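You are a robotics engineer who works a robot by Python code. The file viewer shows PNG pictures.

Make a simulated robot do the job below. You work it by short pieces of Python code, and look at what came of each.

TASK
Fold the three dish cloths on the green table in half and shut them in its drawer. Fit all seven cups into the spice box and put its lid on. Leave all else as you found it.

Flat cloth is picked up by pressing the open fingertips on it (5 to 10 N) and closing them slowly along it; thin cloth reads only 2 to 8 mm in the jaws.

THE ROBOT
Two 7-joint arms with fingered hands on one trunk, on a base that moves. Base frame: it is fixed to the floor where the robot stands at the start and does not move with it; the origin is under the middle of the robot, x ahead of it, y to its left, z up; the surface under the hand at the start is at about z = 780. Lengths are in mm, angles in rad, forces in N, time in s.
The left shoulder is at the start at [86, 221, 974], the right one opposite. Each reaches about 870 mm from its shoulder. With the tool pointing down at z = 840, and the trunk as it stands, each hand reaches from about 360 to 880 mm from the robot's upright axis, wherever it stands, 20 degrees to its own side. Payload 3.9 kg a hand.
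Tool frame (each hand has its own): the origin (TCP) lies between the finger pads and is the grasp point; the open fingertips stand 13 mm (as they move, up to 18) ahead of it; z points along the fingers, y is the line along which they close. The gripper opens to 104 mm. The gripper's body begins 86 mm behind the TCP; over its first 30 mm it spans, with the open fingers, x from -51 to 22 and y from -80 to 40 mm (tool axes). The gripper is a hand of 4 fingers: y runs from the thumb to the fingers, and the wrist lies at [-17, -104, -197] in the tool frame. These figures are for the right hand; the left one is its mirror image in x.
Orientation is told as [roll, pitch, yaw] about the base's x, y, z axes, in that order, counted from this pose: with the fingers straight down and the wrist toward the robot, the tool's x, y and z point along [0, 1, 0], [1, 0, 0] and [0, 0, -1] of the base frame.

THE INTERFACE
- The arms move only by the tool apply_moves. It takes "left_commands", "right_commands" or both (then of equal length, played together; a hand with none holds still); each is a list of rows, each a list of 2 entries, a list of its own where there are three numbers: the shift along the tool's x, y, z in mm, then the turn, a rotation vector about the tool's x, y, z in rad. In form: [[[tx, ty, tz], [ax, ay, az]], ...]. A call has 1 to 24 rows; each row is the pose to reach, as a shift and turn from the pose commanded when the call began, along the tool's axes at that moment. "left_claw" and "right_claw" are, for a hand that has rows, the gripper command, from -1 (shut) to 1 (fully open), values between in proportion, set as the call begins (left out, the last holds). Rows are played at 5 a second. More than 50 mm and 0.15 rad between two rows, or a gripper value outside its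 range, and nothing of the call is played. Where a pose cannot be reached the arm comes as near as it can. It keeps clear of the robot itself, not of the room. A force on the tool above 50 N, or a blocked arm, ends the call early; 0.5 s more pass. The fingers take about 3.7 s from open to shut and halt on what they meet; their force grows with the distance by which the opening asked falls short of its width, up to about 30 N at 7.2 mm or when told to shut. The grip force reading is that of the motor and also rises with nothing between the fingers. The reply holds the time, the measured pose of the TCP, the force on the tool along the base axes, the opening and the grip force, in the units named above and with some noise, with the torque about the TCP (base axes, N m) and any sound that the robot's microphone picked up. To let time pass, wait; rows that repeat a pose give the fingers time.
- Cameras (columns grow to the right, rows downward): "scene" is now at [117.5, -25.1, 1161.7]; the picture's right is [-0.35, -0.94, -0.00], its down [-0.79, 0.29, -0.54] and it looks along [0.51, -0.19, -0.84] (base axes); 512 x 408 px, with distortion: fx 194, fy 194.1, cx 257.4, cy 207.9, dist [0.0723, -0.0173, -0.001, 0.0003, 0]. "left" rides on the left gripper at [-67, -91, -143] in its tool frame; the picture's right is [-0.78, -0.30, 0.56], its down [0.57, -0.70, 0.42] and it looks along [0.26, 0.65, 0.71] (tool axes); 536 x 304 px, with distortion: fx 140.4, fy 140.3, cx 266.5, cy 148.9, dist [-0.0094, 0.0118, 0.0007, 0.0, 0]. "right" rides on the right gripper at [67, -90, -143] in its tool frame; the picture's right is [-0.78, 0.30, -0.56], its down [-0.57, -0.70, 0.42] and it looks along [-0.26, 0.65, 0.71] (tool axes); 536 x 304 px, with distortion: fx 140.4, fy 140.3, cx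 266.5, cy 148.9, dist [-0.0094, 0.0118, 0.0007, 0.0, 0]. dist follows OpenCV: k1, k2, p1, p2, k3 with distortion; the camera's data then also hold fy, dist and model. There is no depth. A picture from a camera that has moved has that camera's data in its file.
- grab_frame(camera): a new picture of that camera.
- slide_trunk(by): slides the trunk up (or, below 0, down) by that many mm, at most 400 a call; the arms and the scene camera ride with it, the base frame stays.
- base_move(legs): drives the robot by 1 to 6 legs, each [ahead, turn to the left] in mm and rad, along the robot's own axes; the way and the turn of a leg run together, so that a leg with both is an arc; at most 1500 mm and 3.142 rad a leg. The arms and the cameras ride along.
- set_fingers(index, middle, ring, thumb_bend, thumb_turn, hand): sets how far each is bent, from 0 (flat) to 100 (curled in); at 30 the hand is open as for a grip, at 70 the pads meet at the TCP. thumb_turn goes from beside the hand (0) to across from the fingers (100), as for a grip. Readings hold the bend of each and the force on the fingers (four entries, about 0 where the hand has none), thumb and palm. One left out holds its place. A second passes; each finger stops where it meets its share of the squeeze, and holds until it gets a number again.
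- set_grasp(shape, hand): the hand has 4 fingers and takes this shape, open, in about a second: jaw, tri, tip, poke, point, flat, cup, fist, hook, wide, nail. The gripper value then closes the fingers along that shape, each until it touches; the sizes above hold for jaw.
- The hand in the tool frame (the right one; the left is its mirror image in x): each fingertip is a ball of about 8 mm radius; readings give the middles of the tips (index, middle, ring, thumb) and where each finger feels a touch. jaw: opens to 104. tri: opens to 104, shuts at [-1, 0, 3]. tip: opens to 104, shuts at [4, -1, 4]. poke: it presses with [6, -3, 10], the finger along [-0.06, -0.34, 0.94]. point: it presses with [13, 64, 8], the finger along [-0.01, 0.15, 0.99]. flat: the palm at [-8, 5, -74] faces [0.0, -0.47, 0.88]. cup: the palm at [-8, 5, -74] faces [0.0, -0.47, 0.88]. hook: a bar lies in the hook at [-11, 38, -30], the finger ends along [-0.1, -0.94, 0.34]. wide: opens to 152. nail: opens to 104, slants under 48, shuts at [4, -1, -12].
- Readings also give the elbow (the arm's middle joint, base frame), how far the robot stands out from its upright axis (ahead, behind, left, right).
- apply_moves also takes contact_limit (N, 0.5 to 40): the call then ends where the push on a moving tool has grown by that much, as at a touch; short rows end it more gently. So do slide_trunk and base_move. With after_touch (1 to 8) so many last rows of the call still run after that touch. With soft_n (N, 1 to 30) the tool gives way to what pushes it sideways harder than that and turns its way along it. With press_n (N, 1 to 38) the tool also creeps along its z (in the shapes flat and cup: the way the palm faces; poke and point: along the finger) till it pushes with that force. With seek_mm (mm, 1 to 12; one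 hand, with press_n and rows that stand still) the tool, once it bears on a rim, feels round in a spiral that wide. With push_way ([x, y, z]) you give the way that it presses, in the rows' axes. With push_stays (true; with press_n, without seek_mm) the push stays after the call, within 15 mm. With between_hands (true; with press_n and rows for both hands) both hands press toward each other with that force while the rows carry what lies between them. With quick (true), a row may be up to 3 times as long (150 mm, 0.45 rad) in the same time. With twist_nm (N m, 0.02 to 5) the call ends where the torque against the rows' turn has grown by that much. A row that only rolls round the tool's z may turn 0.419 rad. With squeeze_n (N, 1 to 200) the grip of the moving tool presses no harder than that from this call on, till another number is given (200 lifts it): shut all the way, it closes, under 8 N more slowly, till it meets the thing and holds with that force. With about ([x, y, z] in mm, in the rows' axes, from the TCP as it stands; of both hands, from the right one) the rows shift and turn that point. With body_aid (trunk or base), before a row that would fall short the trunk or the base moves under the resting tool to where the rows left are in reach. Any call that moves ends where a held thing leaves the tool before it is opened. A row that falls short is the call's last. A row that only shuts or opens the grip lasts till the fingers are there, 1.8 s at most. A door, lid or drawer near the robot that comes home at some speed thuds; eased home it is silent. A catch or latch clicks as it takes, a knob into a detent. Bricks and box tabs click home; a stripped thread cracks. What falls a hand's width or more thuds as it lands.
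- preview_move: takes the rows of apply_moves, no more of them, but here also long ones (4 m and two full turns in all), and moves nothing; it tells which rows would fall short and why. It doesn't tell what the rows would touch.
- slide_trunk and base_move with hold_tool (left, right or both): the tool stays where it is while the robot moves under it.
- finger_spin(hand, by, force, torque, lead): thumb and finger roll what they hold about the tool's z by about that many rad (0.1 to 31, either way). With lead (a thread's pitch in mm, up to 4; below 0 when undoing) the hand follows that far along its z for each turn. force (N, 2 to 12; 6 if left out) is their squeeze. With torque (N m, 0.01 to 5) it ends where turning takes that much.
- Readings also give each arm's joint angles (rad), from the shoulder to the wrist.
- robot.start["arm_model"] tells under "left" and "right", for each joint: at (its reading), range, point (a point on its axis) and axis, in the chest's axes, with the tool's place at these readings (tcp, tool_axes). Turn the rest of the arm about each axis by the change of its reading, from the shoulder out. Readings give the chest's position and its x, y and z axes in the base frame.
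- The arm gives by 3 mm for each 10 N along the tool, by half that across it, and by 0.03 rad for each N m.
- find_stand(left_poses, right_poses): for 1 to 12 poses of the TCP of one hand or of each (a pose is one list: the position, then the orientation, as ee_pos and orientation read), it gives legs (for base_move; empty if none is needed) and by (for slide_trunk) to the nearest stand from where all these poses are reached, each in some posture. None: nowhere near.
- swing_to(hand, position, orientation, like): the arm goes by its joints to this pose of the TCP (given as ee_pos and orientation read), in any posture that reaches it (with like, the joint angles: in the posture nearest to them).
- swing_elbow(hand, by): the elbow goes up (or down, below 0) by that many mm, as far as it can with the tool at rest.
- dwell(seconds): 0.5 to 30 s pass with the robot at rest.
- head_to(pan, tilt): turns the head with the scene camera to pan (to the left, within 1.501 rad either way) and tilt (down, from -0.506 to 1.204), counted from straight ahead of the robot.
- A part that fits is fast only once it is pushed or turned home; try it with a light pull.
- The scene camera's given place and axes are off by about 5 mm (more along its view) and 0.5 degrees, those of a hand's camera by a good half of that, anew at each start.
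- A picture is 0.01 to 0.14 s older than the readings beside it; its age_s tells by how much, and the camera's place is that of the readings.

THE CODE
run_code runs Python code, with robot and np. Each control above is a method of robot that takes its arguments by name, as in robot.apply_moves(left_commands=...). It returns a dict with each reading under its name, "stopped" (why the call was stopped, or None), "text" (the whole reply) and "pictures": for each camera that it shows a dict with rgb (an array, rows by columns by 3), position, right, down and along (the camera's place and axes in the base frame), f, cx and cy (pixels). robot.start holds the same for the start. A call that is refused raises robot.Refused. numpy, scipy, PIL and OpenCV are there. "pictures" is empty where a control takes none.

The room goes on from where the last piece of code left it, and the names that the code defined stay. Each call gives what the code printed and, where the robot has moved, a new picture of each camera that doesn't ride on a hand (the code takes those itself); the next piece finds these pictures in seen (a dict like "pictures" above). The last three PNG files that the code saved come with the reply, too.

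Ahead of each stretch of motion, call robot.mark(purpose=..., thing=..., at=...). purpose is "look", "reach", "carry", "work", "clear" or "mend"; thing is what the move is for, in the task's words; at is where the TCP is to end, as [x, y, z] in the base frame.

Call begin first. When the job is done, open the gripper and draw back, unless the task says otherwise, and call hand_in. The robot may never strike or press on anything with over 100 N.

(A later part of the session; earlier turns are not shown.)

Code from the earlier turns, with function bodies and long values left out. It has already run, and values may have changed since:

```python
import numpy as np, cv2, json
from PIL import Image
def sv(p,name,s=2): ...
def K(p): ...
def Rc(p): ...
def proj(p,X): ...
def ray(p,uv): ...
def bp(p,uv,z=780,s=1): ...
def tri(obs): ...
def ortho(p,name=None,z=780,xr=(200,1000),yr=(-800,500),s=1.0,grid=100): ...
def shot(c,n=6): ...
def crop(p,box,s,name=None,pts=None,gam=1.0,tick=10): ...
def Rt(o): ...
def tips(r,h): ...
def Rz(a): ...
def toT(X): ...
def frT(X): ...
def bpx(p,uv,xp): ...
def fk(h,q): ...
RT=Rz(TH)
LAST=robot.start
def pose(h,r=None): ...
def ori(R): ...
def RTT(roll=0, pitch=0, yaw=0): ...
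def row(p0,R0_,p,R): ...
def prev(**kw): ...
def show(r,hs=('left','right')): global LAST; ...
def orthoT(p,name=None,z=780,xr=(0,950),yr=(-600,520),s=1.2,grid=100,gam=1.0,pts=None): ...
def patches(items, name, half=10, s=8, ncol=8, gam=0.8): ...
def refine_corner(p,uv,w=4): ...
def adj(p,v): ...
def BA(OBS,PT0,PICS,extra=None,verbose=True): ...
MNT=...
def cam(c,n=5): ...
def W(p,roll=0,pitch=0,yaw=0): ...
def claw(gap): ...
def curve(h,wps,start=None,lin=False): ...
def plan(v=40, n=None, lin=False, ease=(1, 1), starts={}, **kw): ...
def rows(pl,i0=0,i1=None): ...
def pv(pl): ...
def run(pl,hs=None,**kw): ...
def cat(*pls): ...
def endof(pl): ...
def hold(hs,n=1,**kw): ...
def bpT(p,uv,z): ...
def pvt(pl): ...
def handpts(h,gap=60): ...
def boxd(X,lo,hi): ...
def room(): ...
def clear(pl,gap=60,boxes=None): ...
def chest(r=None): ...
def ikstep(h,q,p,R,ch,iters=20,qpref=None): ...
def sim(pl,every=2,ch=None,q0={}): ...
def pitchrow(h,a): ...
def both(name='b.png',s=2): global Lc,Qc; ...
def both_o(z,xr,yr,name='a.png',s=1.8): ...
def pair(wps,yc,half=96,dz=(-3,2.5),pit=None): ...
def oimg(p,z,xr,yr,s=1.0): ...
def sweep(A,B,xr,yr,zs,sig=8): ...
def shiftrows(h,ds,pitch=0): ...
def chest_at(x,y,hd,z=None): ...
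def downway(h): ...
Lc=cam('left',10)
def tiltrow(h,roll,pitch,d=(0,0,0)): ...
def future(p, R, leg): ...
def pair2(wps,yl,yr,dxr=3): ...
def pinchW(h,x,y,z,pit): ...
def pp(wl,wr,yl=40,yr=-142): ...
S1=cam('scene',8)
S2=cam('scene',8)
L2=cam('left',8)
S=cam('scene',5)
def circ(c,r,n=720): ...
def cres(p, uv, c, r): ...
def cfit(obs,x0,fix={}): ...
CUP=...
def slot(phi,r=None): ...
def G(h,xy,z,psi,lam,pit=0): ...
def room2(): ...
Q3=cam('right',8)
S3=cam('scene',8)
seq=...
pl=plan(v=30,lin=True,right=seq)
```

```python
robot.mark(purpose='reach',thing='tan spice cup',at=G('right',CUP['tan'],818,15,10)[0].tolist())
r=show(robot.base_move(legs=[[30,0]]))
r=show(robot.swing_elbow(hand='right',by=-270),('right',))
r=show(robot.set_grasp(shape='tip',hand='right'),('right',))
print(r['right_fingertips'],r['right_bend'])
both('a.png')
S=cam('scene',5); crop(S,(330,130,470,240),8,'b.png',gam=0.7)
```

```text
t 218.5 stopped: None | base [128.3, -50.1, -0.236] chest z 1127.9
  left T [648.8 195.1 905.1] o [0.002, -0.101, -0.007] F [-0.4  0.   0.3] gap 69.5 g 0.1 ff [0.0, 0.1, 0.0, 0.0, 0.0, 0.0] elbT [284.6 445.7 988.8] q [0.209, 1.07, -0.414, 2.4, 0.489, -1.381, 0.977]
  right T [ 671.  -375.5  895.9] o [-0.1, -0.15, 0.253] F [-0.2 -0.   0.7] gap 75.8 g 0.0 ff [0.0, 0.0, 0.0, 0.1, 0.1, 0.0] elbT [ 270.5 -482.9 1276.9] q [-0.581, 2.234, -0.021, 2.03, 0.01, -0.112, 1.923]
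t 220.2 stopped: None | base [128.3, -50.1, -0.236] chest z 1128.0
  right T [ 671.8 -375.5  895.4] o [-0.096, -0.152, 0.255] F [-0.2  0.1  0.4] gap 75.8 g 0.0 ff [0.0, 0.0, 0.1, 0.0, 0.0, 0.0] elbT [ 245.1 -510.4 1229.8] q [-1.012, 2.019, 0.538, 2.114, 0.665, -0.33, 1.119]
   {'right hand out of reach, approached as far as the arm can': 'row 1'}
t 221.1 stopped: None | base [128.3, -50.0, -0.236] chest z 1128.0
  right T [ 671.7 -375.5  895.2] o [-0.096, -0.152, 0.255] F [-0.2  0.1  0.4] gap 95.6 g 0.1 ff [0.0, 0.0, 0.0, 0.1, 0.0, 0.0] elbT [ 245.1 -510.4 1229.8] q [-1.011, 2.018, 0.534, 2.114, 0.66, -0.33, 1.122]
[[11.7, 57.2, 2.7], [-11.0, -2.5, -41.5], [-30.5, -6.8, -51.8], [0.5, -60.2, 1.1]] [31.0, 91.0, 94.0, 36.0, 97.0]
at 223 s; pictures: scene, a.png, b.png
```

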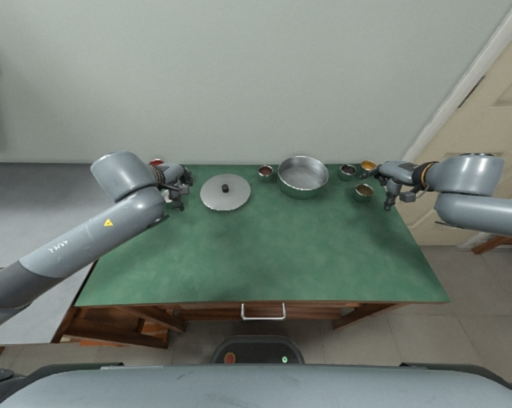

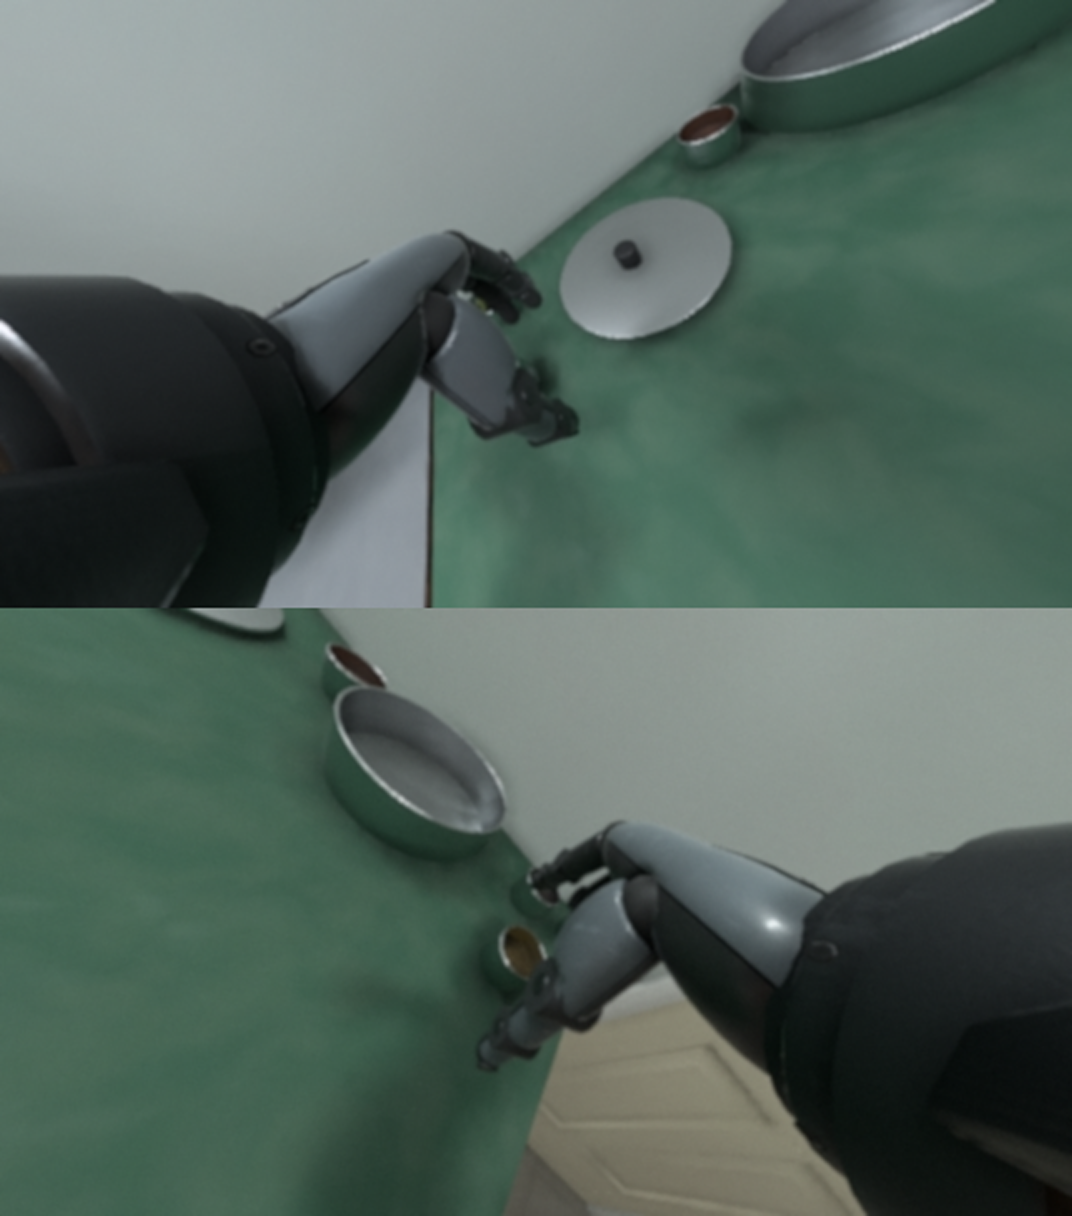

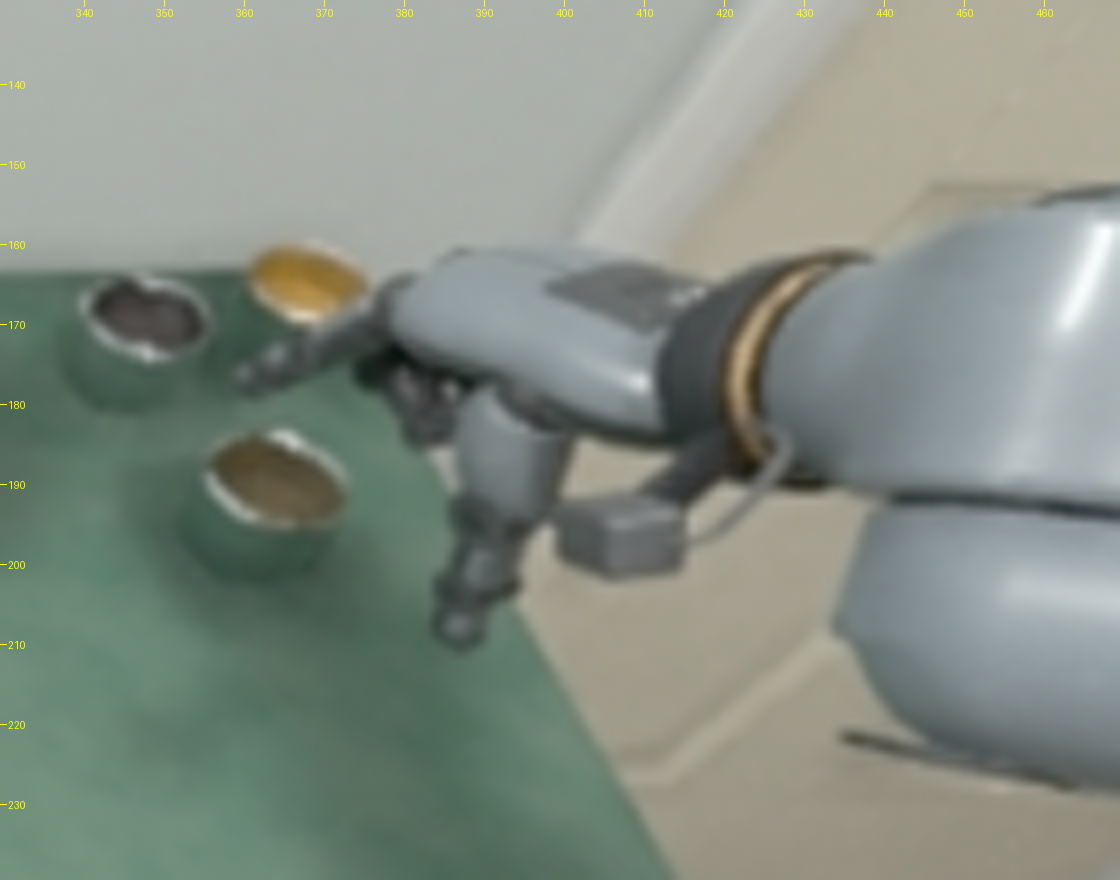

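```python
ch=chest(); qa=np.array(LAST['right_joint angles'])
def swingpath(h,qa,qb,n=11):
    out=[]
    for s in np.linspace(0,1,n):
        t,R,pts,_=fk(h,qa+(qb-qa)*s); out.append((ch[0]+ch[1]@t,ch[1]@R))
    return out
for tgt in [G('right',(720,-395),890,15,10),G('right',(700,-390),900,15,10,-5)]:
    qb,e,pts=ikstep('right',np.array([0.28,1.0,-0.33,1.87,0.76,-1.21,0.19]),*tgt,ch,60); print(qb.round(2),e,pts[3].round())
    sp=swingpath('right',qa,qb)
    for p,R in sp: print('  ',toT(p).round(),np.round(ori(RT.T@R),2))
    print(clear({'right':sp},96,room2()))
```

```text
[ 0.2  1.1 -0.2  2.   0.8 -1.2  0.2] 1.1884355549138891e-05 [ 286. -492.  997.]
   [ 671. -376.  895.] [-0.1 -0.1  0.2]
   [ 679. -425.  917.] [-0.2 -0.2  0.2]
   [ 681. -467.  933.] [-0.2 -0.2  0.1]
   [ 678. -498.  941.] [-0.3 -0.2  0.1]
   [ 676. -519.  941.] [-0.3 -0.2  0. ]
   [ 675. -528.  934.] [-0.3 -0.2 -0. ]
   [ 677. -524.  923.] [-0.3 -0.2 -0. ]
   [ 684. -508.  911.] [-0.2 -0.1  0. ]
   [ 694. -480.  899.] [-0.2 -0.1  0.1]
   [ 707. -442.  892.] [-0.2 -0.   0.1]
   [ 720. -395.  890.] [-0.2 -0.   0.3]
{'right': array([ 93.2, 114. , 128.6, 135.9, 136.4, 131.4, 121.7, 110.6, 101.7,  96.7,  94.5])}
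[ 0.1  1.1 -0.1  2.1  0.8 -1.1  0.3] 6.343695561127675e-08 [ 252. -499.  997.]
   [ 671. -376.  895.] [-0.1 -0.1  0.2]
   [ 676. -417.  914.] [-0.2 -0.2  0.2]
   [ 676. -451.  928.] [-0.2 -0.2  0.1]
   [ 674. -477.  936.] [-0.2 -0.2  0.1]
   [ 671. -494.  937.] [-0.3 -0.2  0.1]
   [ 669. -501.  934.] [-0.3 -0.2  0. ]
   [ 670. -498.  926.] [-0.2 -0.2  0. ]
   [ 674. -485.  917.] [-0.2 -0.2  0.1]
   [ 681. -462.  908.] [-0.2 -0.1  0.1]
   [ 690. -430.  902.] [-0.2 -0.1  0.2]
   [ 700. -390.  900.] [-0.2 -0.1  0.3]
{'right': array([ 93.2, 111.2, 123.9, 130.9, 132.2, 128.9, 122.4, 114.7, 107.6, 103. , 102.2])}
at 223 s; pictures: none, as the robot has not moved
```

```python
p,R=G('right',(722,-397),888,15,10)
qb,e,pts=ikstep('right',np.array([0.28,1.0,-0.33,1.87,0.76,-1.21,0.19]),p,R,ch,60)
robot.mark(purpose='reach',thing='tan spice cup',at=G('right',CUP['tan'],818,15,10)[0].tolist())
r=show(robot.swing_to(hand='right',position=p.tolist(),orientation=[float(v) for v in ori(R)],like=qb.tolist()),('right',))
Q4=cam('right',8); S4=cam('scene',6)
crop(Q4,(110,0,330,250),4.5,'a.png',gam=0.8)
orthoT(Q4,'b.png',824,(680,920),(-500,-300),4,25,gam=0.8)
```

```text
t 225.4 stopped: None | base [128.3, -50.1, -0.236] chest z 1128.0
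  right T [ 722.6 -396.9  888.1] o [-0.175, -0.002, 0.258] F [-0.4 -0.8  0.1] gap 96.7 g 0.1 ff [0.1, 0.0, 0.1, 0.0, 0.0, 0.0] elbT [ 286.9 -491.4  997.2] q [0.251, 1.065, -0.19, 1.955, 0.838, -1.216, 0.206]
at 227 s; pictures: scene, a.png, b.png
```

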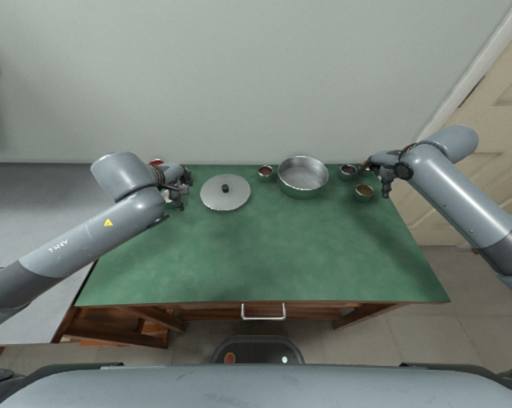

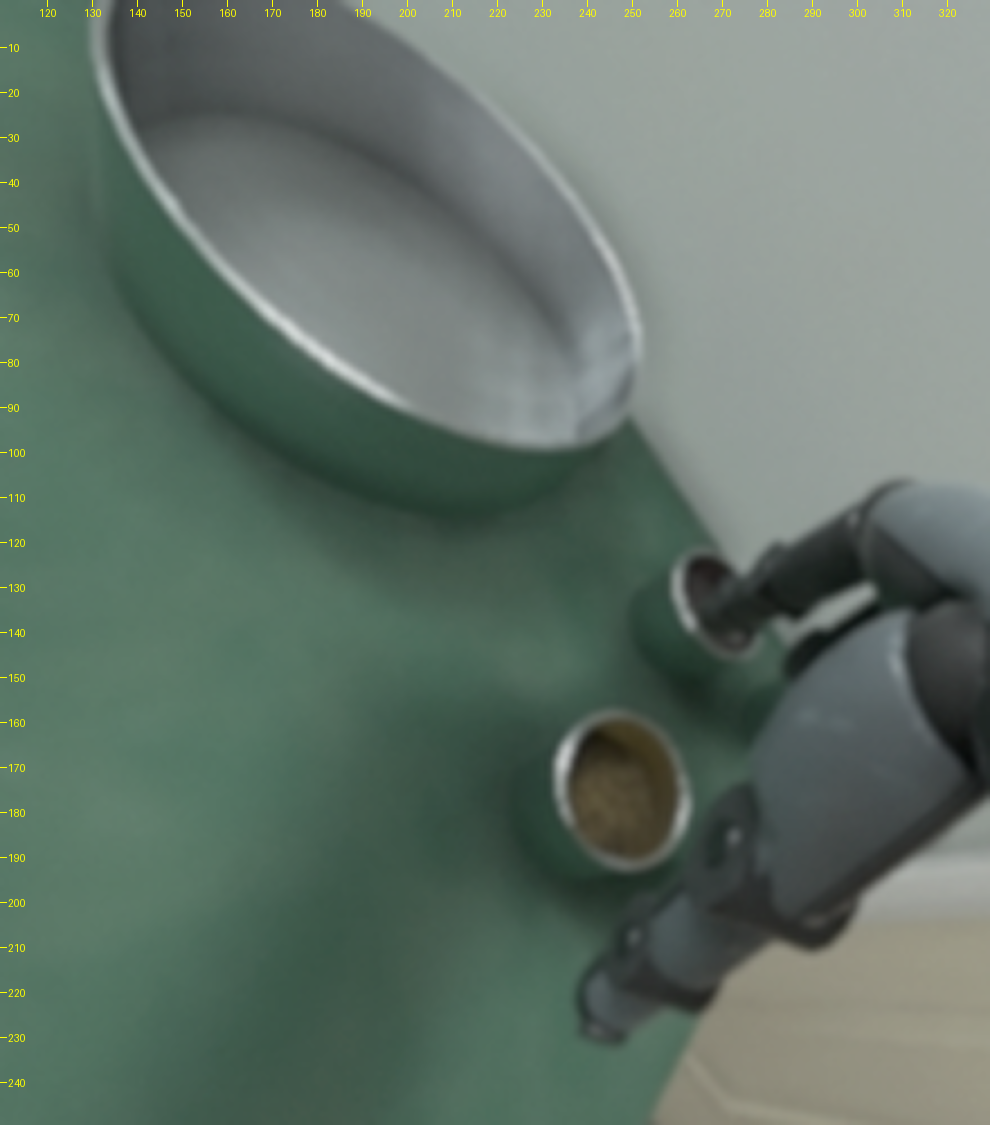

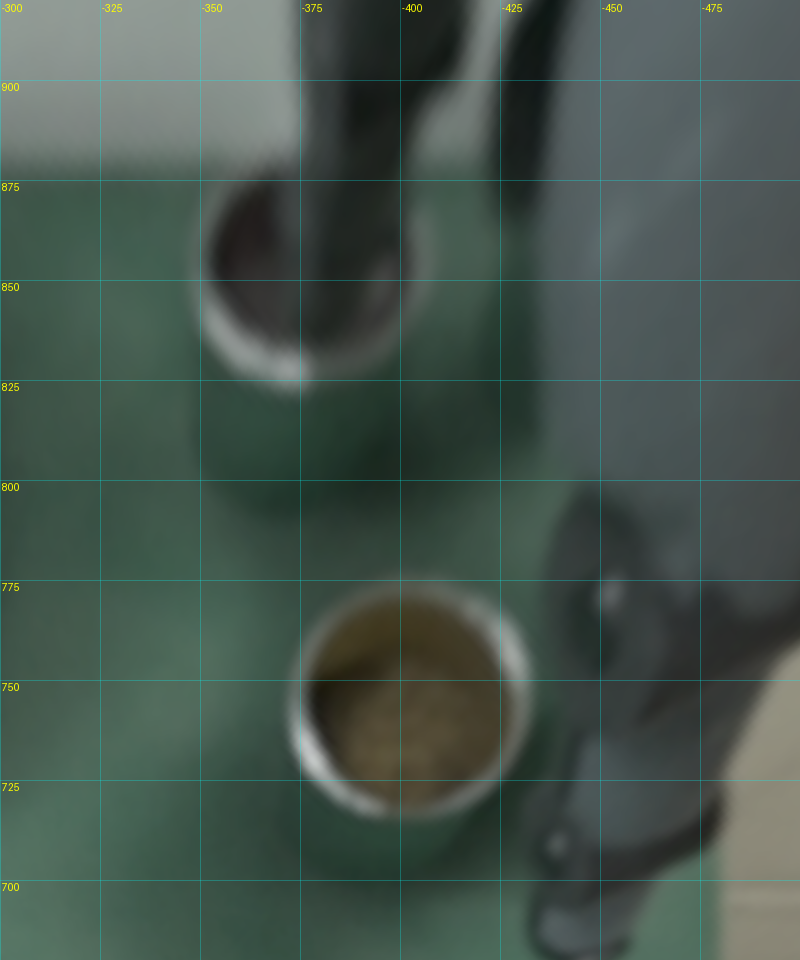

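```python
from scipy.ndimage import map_coordinates, gaussian_filter
def ridge(p,c,r,w=3.0,n=48,arc=None,minc=10):
    g=p['rgb'].astype(float); g=(g[...,0]+g[...,2])/2; g=np.minimum(p['rgb'][...,2].astype(float),g)
    out=[]
    for a in np.linspace(0,360,n,endpoint=False):
        if arc and not any((a-lo)%360<=(hi-lo)%360 for lo,hi in arc): continue
        t=np.radians([a-1,a,a+1]); u=proj(p,frT(np.array(c)+r*np.c_[np.cos(t),np.sin(t),0*t]))
        if np.isnan(u).any(): continue
        tg=u[2]-u[0]; tg/=np.linalg.norm(tg); nr=np.array([tg[1],-tg[0]]); s=np.arange(-w-2,w+2.01,.1)
        U=u[1]+s[:,None]*nr
        if U.min()<1 or U[:,0].max()>g.shape[1]-2 or U[:,1].max()>g.shape[0]-2: continue
        v=np.mean([map_coordinates(g,(U+k*tg)[:,::-1].T,order=3,mode='nearest') for k in(-.7,0,.7)],0)
        d=v[20:-20]-np.maximum(v[:-40],v[40:]); i=int(np.argmax(v[20:-20]*2-v[:-40]-v[40:]))
        if d[i]>minc and 0<i<len(d)-1: out.append(U[20+i])
    return np.array(out).reshape(-1,2)
def rimfit(ps,c,r,fix={},arcs=None,it=2,**kw):
    x=np.r_[c,r].astype(float)
    for k in range(it):
        obs=[(p,ridge(p,x[:3],x[3],w=3.0 if k==0 else 1.6,arc=arcs[i] if arcs else None,**kw)) for i,p in enumerate(ps)]
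        obs=[o for o in obs if len(o[1])]
        x,e=cfit(obs,x,fix)
    return x,e,[len(o[1]) for o in obs]
print('tan',rimfit([Q3,Q4],(744,-401,825),28))
for z in (824,826.5): print('tan',z,rimfit([Q4],(744,-401,z),28,{'z':z}),rimfit([Q3],(744,-401,z),28,{'z':z}))
print('tan S',rimfit([S2,S3,S4],(742,-398,824),28,{'z':824},minc=3))
print('tan all',rimfit([S2,S3,S4,Q3,Q4],(743,-400,824),28,minc=3))
print('box Q',rimfit([Q3,Q4],(826,-193,839),92.8,n=90))
for z in (838.5,841): print('box',z,rimfit([Q4],(826,-193,z),92.8,{'z':z},n=90),rimfit([Q3],(826,-193,z),92.8,{'z':z},n=90))
print('box S',rimfit([S1,S2,S3,S4],(826,-193,839),92.8,n=90,minc=5), rimfit([S4],(826,-193,839),92.8,{'z':838.5},n=90,minc=5))
print('box all',rimfit([S1,S2,S3,S4,Q3,Q4,L2,Lc],(826,-193,839),92.8,n=90,minc=5))
crop(Q4,(215,145,275,210),14,'a.png',gam=0.6)
```

```text
tan (array([ 757.1, -408.1,  807. ,   30.7]), 0.4, [15, 48])
tan 824 (array([ 745. , -402.2,  824. ,   28.2]), 0.09, [48]) (array([ 739.5, -393.7,  824. ,   27.6]), 0.08, [33])
tan 826.5 (array([ 743.2, -401.3,  826.5,   27.8]), 0.09, [48]) (array([ 736.5, -392.8,  826.5,   27.2]), 0.09, [33])
tan S (array([ 744.2, -398.1,  824. ,   28.1]), 0.17, [44, 41, 38])
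tan all (array([ 750.9, -404.4,  816.3,   29. ]), 0.42, [44, 42, 37, 18, 48])
box Q (array([ 847. , -178.6,  823.5,  101.4]), 0.53, [37, 40])
box 838.5 (array([ 828. , -193.2,  838.5,   93.3]), 0.19, [41]) (array([ 818.8, -187.3,  838.5,   90.3]), 0.09, [40])
box 841 (array([ 824.9, -195.2,  841. ,   92. ]), 0.19, [42]) (array([ 814.4, -189.4,  841. ,   89. ]), 0.1, [40])
box S (array([ 821.5, -190.3,  842.2,   91. ]), 0.17, [42, 64, 62, 56]) (array([ 825.6, -191.6,  838.5,   91.5]), 0.12, [56])
box all (array([ 826.8, -192.2,  838.3,   92. ]), 0.37, [42, 63, 63, 56, 12, 43, 22, 22])
at 227 s; pictures: a.png
```

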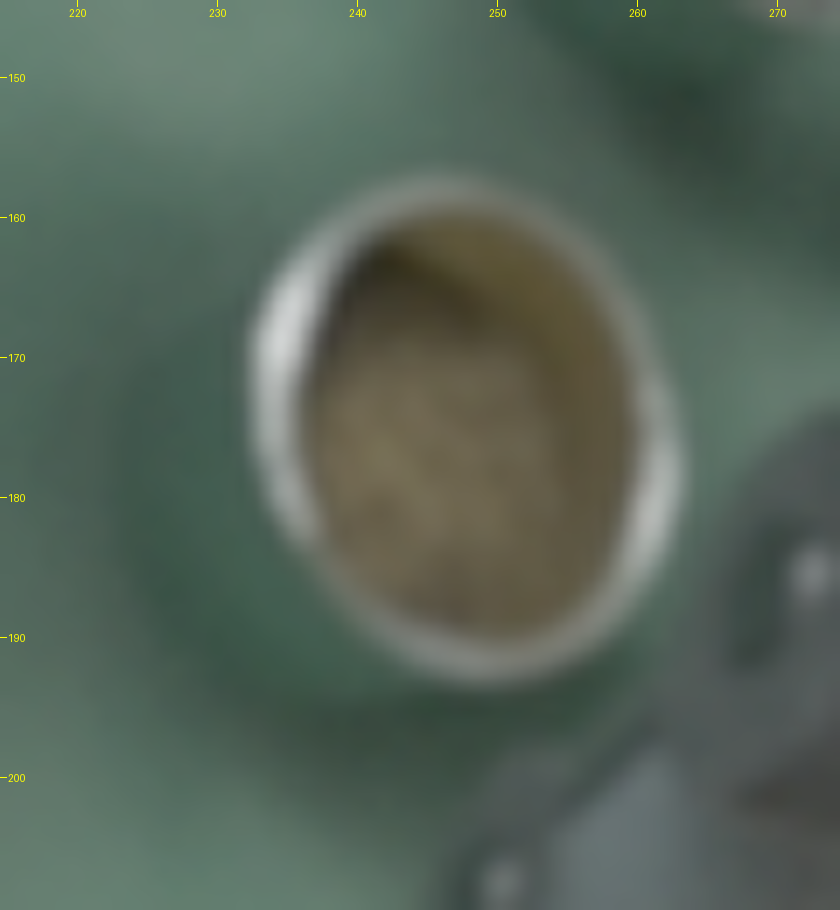

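```python
SG=dict(left=-1,right=1); DZ=dict(left=-3.5,right=2.5)
TI={h:np.array([[9.3*SG[h],37,3.8],[0.2*SG[h],-37,3.4]]) for h in SG}
def pframe(h):
    a,b=TI[h]; y=(a-b)/np.linalg.norm(a-b); z=np.array([0,0,1.]); z=z-y*(y@z); z/=np.linalg.norm(z)
    return (a+b)/2,np.c_[np.cross(y,z),y,z]
def G2(h,xy,z,psi,lam,pit=0):
    # z: true height of the tip centres
    p,R=G(h,xy,z+DZ[h],psi,lam,pit); m,Rr=pframe(h); Rt_=R@Rr.T
    return p-Rt_@m,Rt_
def pinchT(h,r=None):
    r=r or LAST; t=toT(tips(r,h)); return (t[0]+t[3])/2-[0,0,DZ[h]]
c=(744,-401.7)
pl=plan(v=22,right=[G2('right',c,848,20,10),G2('right',c,816,20,10)])
print(len(pl['right']),pvt(pl))
robot.mark(purpose='reach',thing='tan spice cup',at=pl['right'][-1][0].tolist())
r=run(pl,right_claw=claw(77))
print(r['right_fingertips'],toT(tips(r,'right')),pinchT('right'))
Q5=cam('right',6); S5=cam('scene',5)
crop(Q5,(200,90,340,240),7,'a.png',gam=0.7,pts=np.r_[tips(r,'right')[[0,3]],frT(circ((744,-401.7,826),28,24))])
crop(S5,(335,160,405,225),12,'b.png',gam=0.7)
print(rimfit([Q4,Q5],(744,-401.7,825.5),28))
```

```text
6 every row is in reach
t 230.3 stopped: None | base [128.3, -50.1, -0.236] chest z 1128.0
  right T [ 743.6 -406.1  822.2] o [-0.172, -0.021, 0.236] F [-0.7 -0.6  0.7] gap 76.1 g 0.0 ff [0.0, 0.1, 0.0, 0.0, 0.0, 0.0] elbT [ 291.2 -475.   972.9] q [0.251, 0.974, -0.286, 1.803, 0.726, -1.066, 0.185]
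   {"right joints allow a turn about the tool's z of": [3.142, -3.142]}
[[11.3, 45.6, 4.6], [-10.8, -3.0, -45.7], [-30.0, -7.6, -53.8], [-0.7, -47.0, 3.1]] [[ 785.6 -385.4  816.7]
 [ 740.3 -409.8  869. ]
 [ 739.7 -428.   880.2]
 [ 698.2 -418.3  818.3]] [ 741.9 -401.8  815. ]
(array([ 741.7, -400.7,  828.6,   27.4]), 0.13, [48, 22])
at 230 s; pictures: scene, a.png, b.png
```

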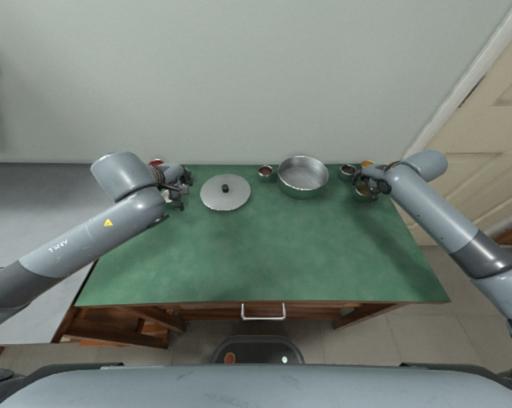

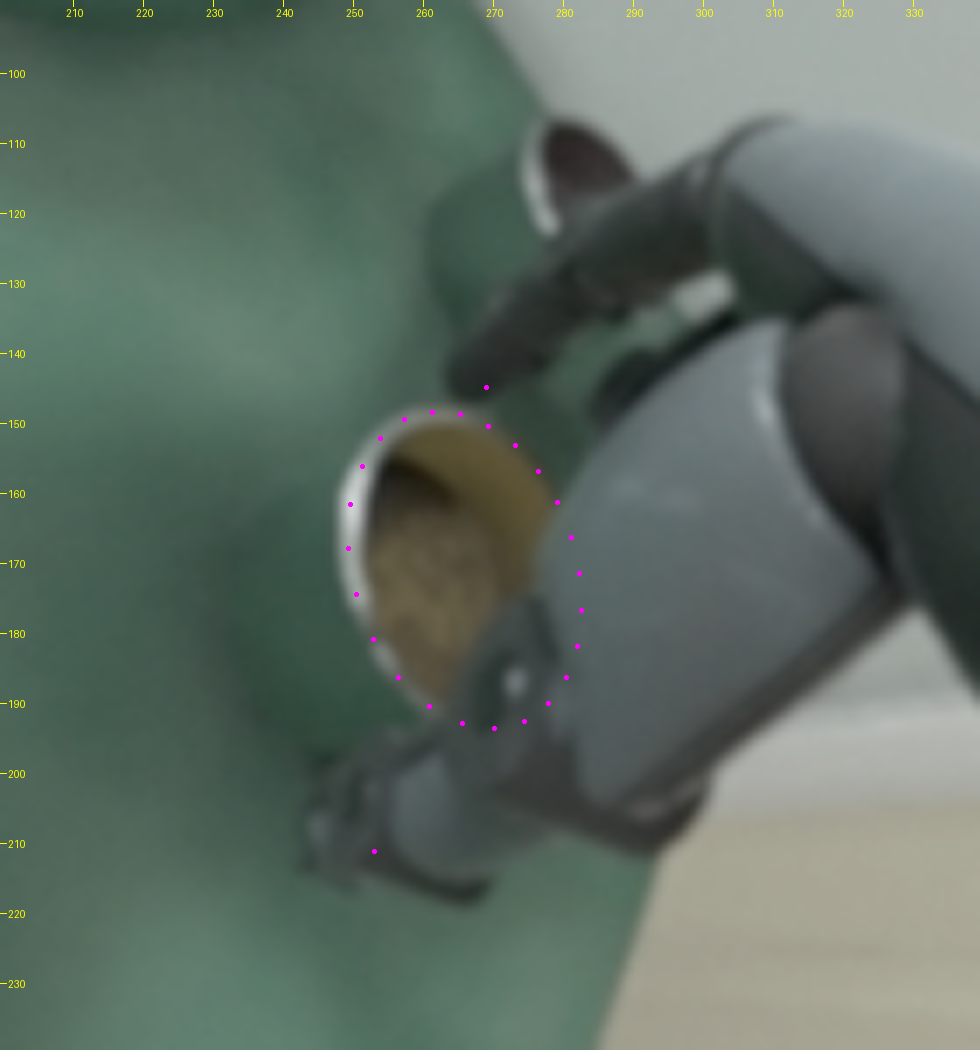

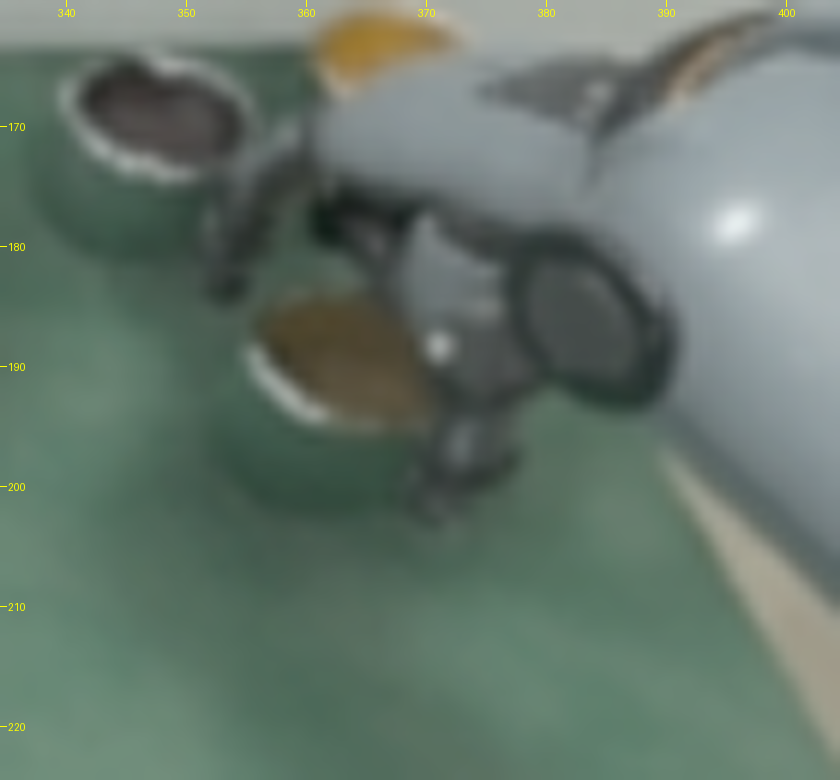

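```python
t=tips(LAST,'right')[[0,3]]
print('corr',proj(Q5,t),'raw',proj(Q5['raw'],t)); print('scene',proj(S5,t),proj(S5['raw'],t))
print({k:np.round(v,4).tolist() for k,v in MNT.items()})
def ball(p,X,r=8,n=40):
    d=X-p['position']; d/=np.linalg.norm(d); a=np.cross(d,[0,0,1.]); a/=np.linalg.norm(a); b=np.cross(d,a); t=np.linspace(0,2*np.pi,n)
    return X+r*(np.outer(np.cos(t),a)+np.outer(np.sin(t),b))
I1=crop(Q5['raw'],(235,120,295,225),9,None,gam=0.55,pts=np.r_[ball(Q5,t[0]),ball(Q5,t[1])])
I2=crop(Q5,(235,120,295,225),9,None,gam=0.55,pts=np.r_[ball(Q5,t[0]),ball(Q5,t[1])])
Image.fromarray(np.hstack([np.array(I1),np.array(I2)])).save('a.png')
crop(S5,(340,165,390,210),18,'b.png',gam=0.6,pts=np.r_[ball(S5,t[0]),ball(S5,t[1])])
```

```text
corr [[269.  144.8]
 [253.  211.1]] raw [[266.8 148.1]
 [250.9 213.7]]
scene [[355.9 182.7]
 [374.3 200.5]] [[354.2 182.4]
 [372.6 199.9]]
{'S': [-2.0045, -1.5748, 1.3599, -0.0033, -0.0028, -0.0062], 'Q': [-1.8982, 3.5642, 4.1975, -0.0061, -0.0061, -0.002], 'L': [-1.0732, -1.2493, -4.3446, 0.0017, 0.0007, -0.0028]}
at 230 s; pictures: a.png, b.png
```

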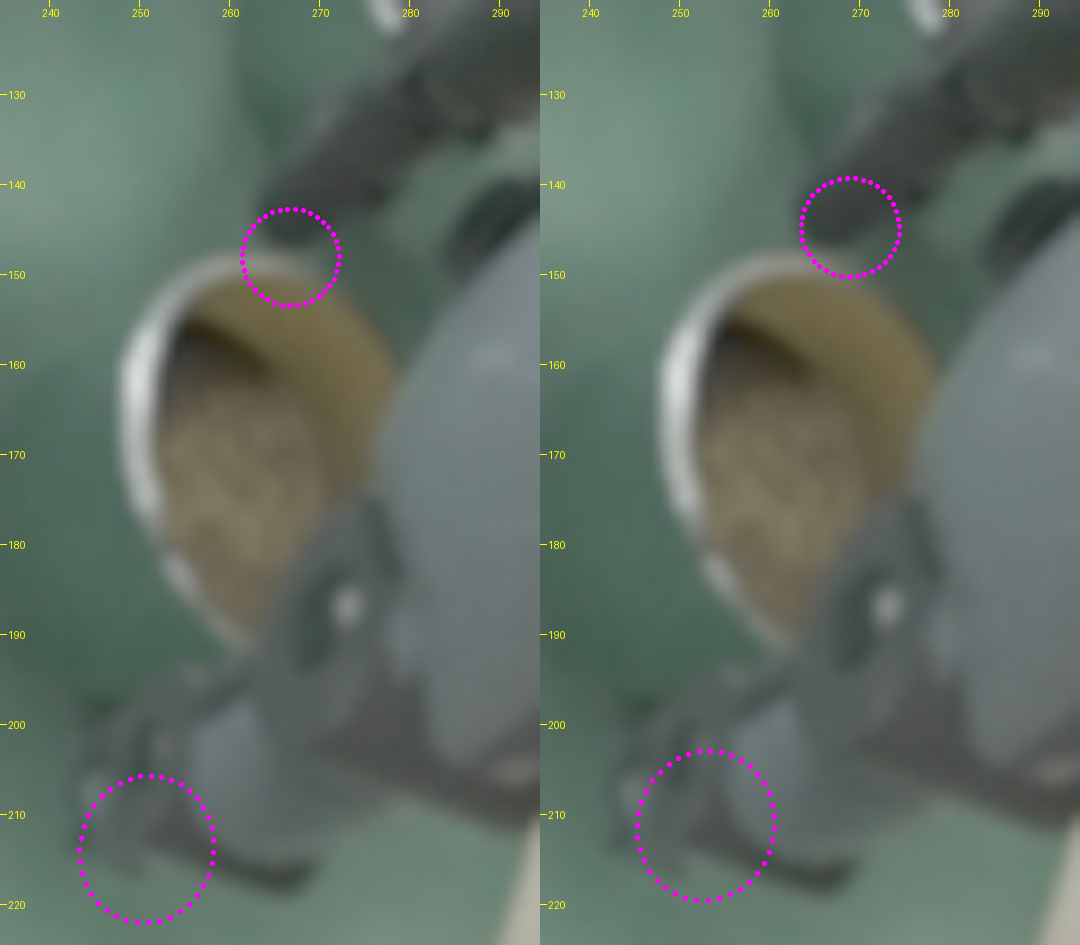

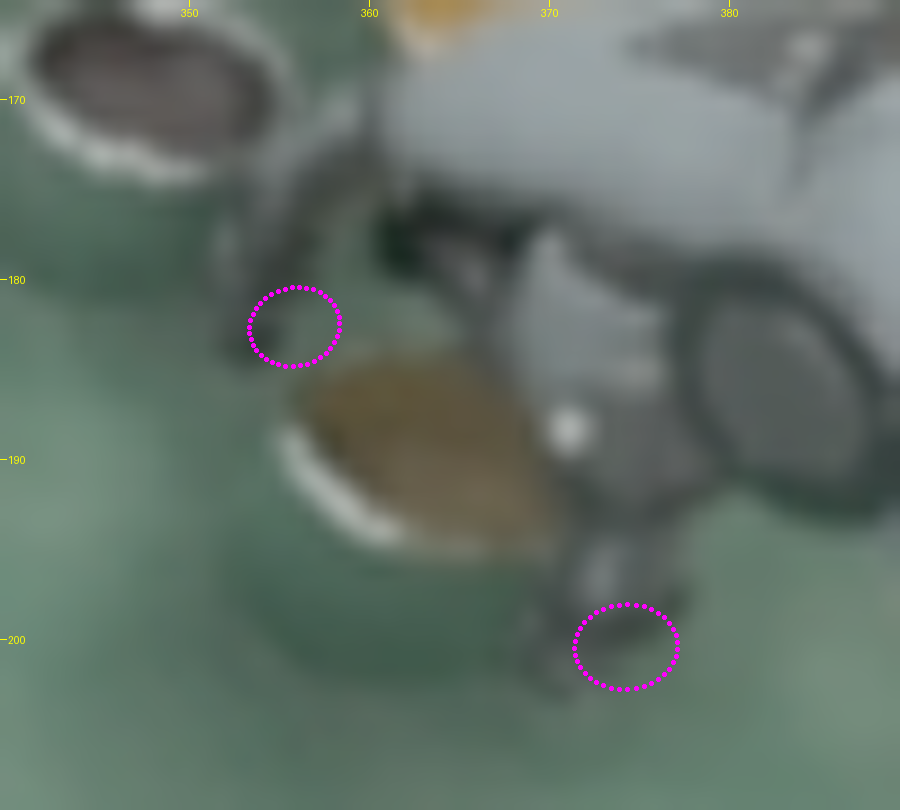

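```python
TI['right']=np.array([[9.9+3.5,37,4.6],[-0.4+3.5,-38,3.4]])
p,R=G2('right',(742.3,-401),817.5,20,10)
print(toT(p),toT(pose('right')[0]))
pl={'right':[(p,R)]*6}
r=run(pl,right_claw=claw(40),squeeze_n=10)
print(r['right_fingertips'],r['right_bend'],pinchT('right'),[ (k,v) for k,v in r.items() if 'touch' in k])
Q6=cam('right',6)
crop(Q6,(220,110,320,230),9,'a.png',gam=0.7)
print(rimfit([Q6],(742,-401,828),27.6,{'z':828},arcs=[[(0,170)]]))
```

```text
[ 744.2 -408.2  825.4] [ 743.6 -406.1  822.2]
t 232.0 stopped: None | base [128.3, -50.1, -0.236] chest z 1128.0
  right T [ 745.  -407.8  825.4] o [-0.171, -0.043, 0.213] F [-0.4 -0.4  0.3] gap 51.1 g 10.1 ff [9.3, 0.0, 0.1, 0.0, 9.4, 0.0] elbT [ 288.2 -474.7  971.1] q [0.237, 0.969, -0.274, 1.812, 0.7, -1.054, 0.213]
   {"right joints allow a turn about the tool's z of": [3.316, -3.142]}
[[9.4, 30.8, 3.4], [-11.2, -3.3, -52.7], [-29.5, -6.7, -62.2], [-0.6, -35.7, 3.4]] [52.0, 98.0, 100.0, 50.0, 100.0] [ 741.9 -404.6  818.7] [('right_touch', [[7.9, 27.1, 3.5], None, None, [0.1, -29.9, 3.1]])]
(array([ 743.7, -402. ,  828. ,   27.1]), 0.11, [17])
at 232 s; pictures: scene, a.png
```

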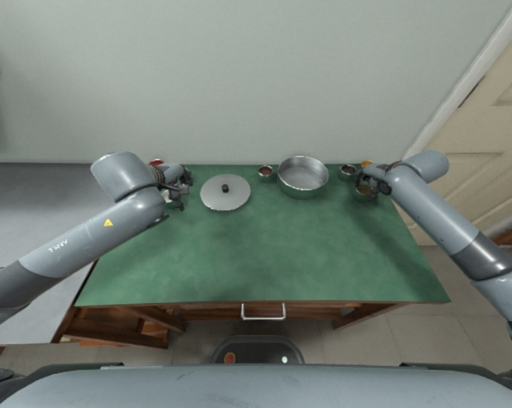

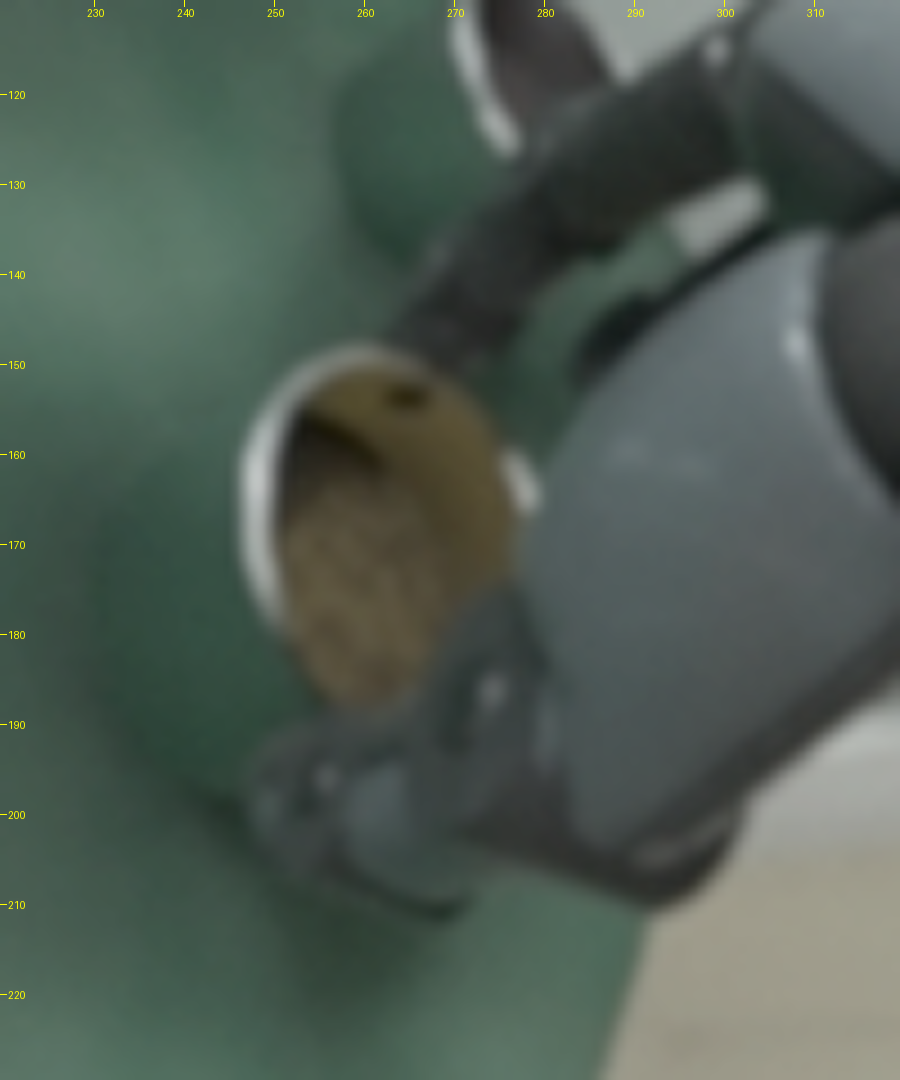

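```python
HELD={}
def took(h,c,psi):
    p,R=pose(h); HELD[h]=dict(c=R.T@(frT(np.array(c,float))-p),R=R,psi=psi,z0=c[2])
def C(h,xy,up,psi):
    # pose with the held cup's rim centre at xy, lifted by up from its height on the table
    H=HELD[h]; R=Rz(np.radians(psi-H['psi']))@H['R']
    return frT(np.array([xy[0],xy[1],H['z0']+up]))-R@H['c'],R
def cupT(h,r=None):
    p,R=pose(h,r); return toT(p+R@HELD[h]['c'])
took('right',(742.7,-401.3,828.2),20)
BOX=np.array([826,-194.5]); RR=60
pl=plan(v=30,right=[C('right',(742.7,-399),30,21),C('right',(748,-335),74,33),C('right',slot(150),76,60)])
print(len(pl['right']),pvt(pl))
robot.mark(purpose='carry',thing='tan spice cup',at=C('right',slot(150),3,60)[0].tolist())
r=run(pl); print(cupT('right'),r['right_fingertips'],r['right_touch'])
Q7=cam('right',6); S7=cam('scene',6)
crop(Q7,(130,60,400,300),4,'a.png',gam=0.7)
crop(S7,(255,135,365,215),10,'b.png',gam=0.7)
```

```text
12 every row is in reach
t 234.8 stopped: None | base [128.3, -50.0, -0.236] chest z 1128.0
  right T [ 779.8 -167.8  901.6] o [-0.169, -0.039, 0.909] F [-0.4  0.2 -0.1] gap 51.1 g 9.7 ff [9.2, 0.0, 0.0, 0.1, 9.3, 0.0] elbT [ 405.3 -412.8  991.9] q [0.705, 0.777, -0.539, 1.787, 1.014, -1.206, -0.18]
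   {"right joints allow a turn about the tool's z of": [2.443, -2.793]}
[ 773.9 -164.2  904.4] [[9.4, 30.8, 3.4], [-10.9, -2.2, -56.8], [-29.6, -5.2, -63.8], [-0.2, -35.7, 2.7]] [[7.6, 27.0, 3.0], None, None, [-0.2, -30.0, 2.5]]
at 235 s; pictures: scene, a.png, b.png
```

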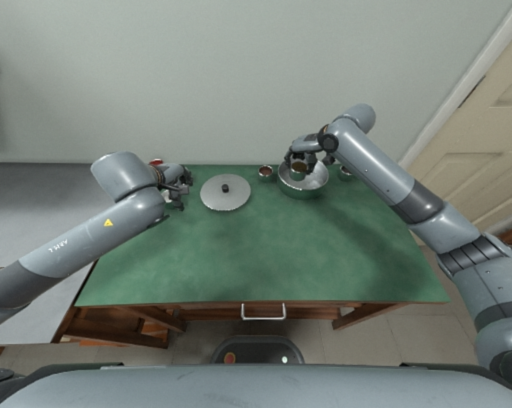

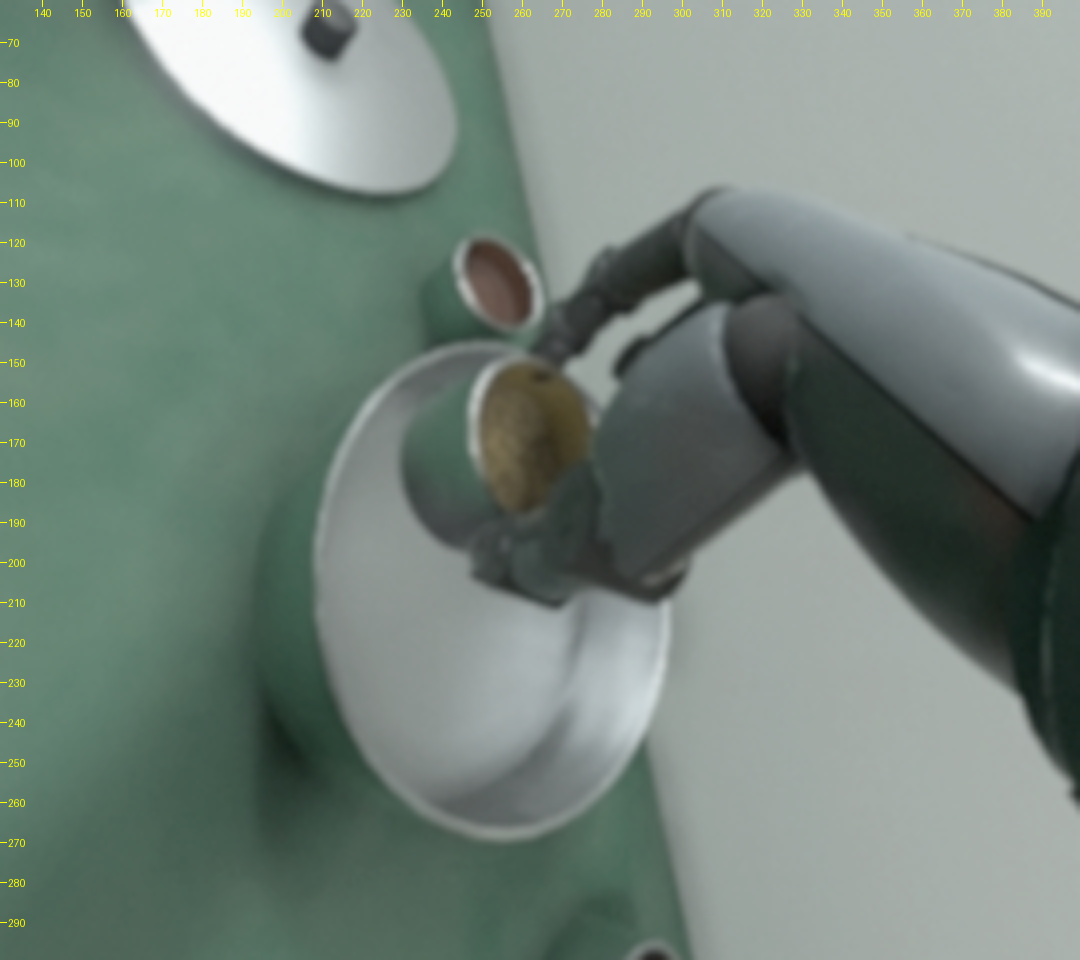

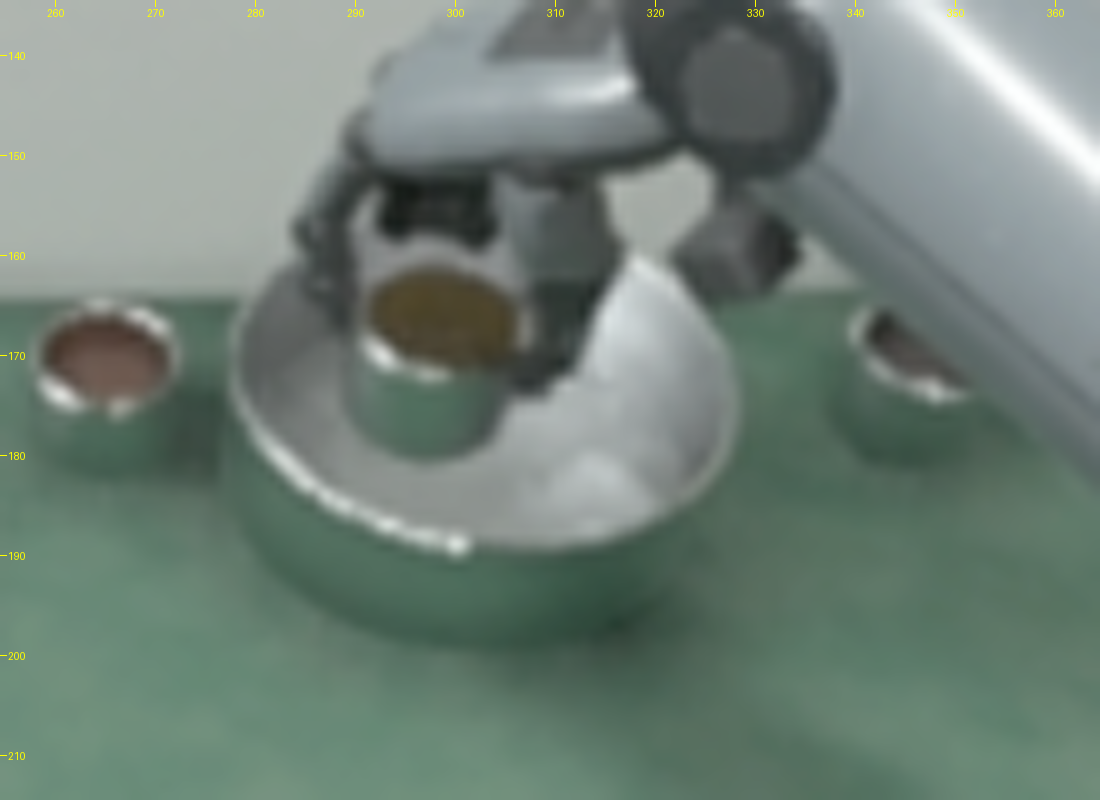

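```python
for z in (839,841,843,845): print('box',rimfit([Q7],(826,-194,z),92,{'z':z},n=90,minc=4))
print('box free',rimfit([Q7],(826,-194,841),92,n=90,minc=4),rimfit([Q7,Q4],(826,-194,841),92,n=90,minc=4))
c=cupT('right')
for z in (902,904.4,907): print('cup',rimfit([Q7],(c[0],c[1],z),27.6,{'z':z},arcs=[[(20,210)]],minc=4))
print('cup S',rimfit([S7],(c[0],c[1],901),27.6,{'z':901},minc=3),'box S',rimfit([S7],(826,-192,839),92,{'z':839},n=90,minc=4))
print('brown',rimfit([Q7],(850,-53,828),27.6,{'z':828}),rimfit([S7,S4,S5],(850,-53,825),27.6,{'z':825},minc=3))
pts=np.r_[frT(circ(c,27.6,30)),frT(circ(c-[0,0,45],27,30)),frT(circ((826,-194.5,841),92,90)),frT(circ((826,-194.5,783),92,90))]
crop(Q7,(185,135,305,275),8,'a.png',gam=0.8,pts=pts)
```

```text
box (array([ 823.1, -195.8,  839. ,   92.8]), 0.37, [48])
box (array([ 821.3, -195.7,  841. ,   91.7]), 0.36, [50])
box (array([ 819.4, -195.6,  843. ,   90.8]), 0.37, [50])
box (array([ 817.5, -195.6,  845. ,   89.7]), 0.36, [50])
box free (array([ 924.9, -199.2,  730.2,  147.6]), 0.36, [50]) (array([ 821. , -195.7,  843.7,   90.8]), 0.69, [45, 42])
cup (array([ 776. , -163. ,  902. ,   27.2]), 0.21, [19])
cup (array([ 773.6, -163.5,  904.4,   26.7]), 0.2, [19])
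cup (array([ 770.7, -163.8,  907. ,   25.8]), 0.17, [18])
cup S (array([ 782.4, -161.8,  901. ,   29.2]), 0.42, [42]) box S (array([ 825.5, -192.1,  839. ,   92. ]), 0.25, [38])
brown (array([844. , -59.6, 828. ,  27.1]), 0.08, [36]) (array([848.7, -52.7, 825. ,  28.2]), 0.08, [40, 37, 36])
at 235 s; pictures: a.png
```

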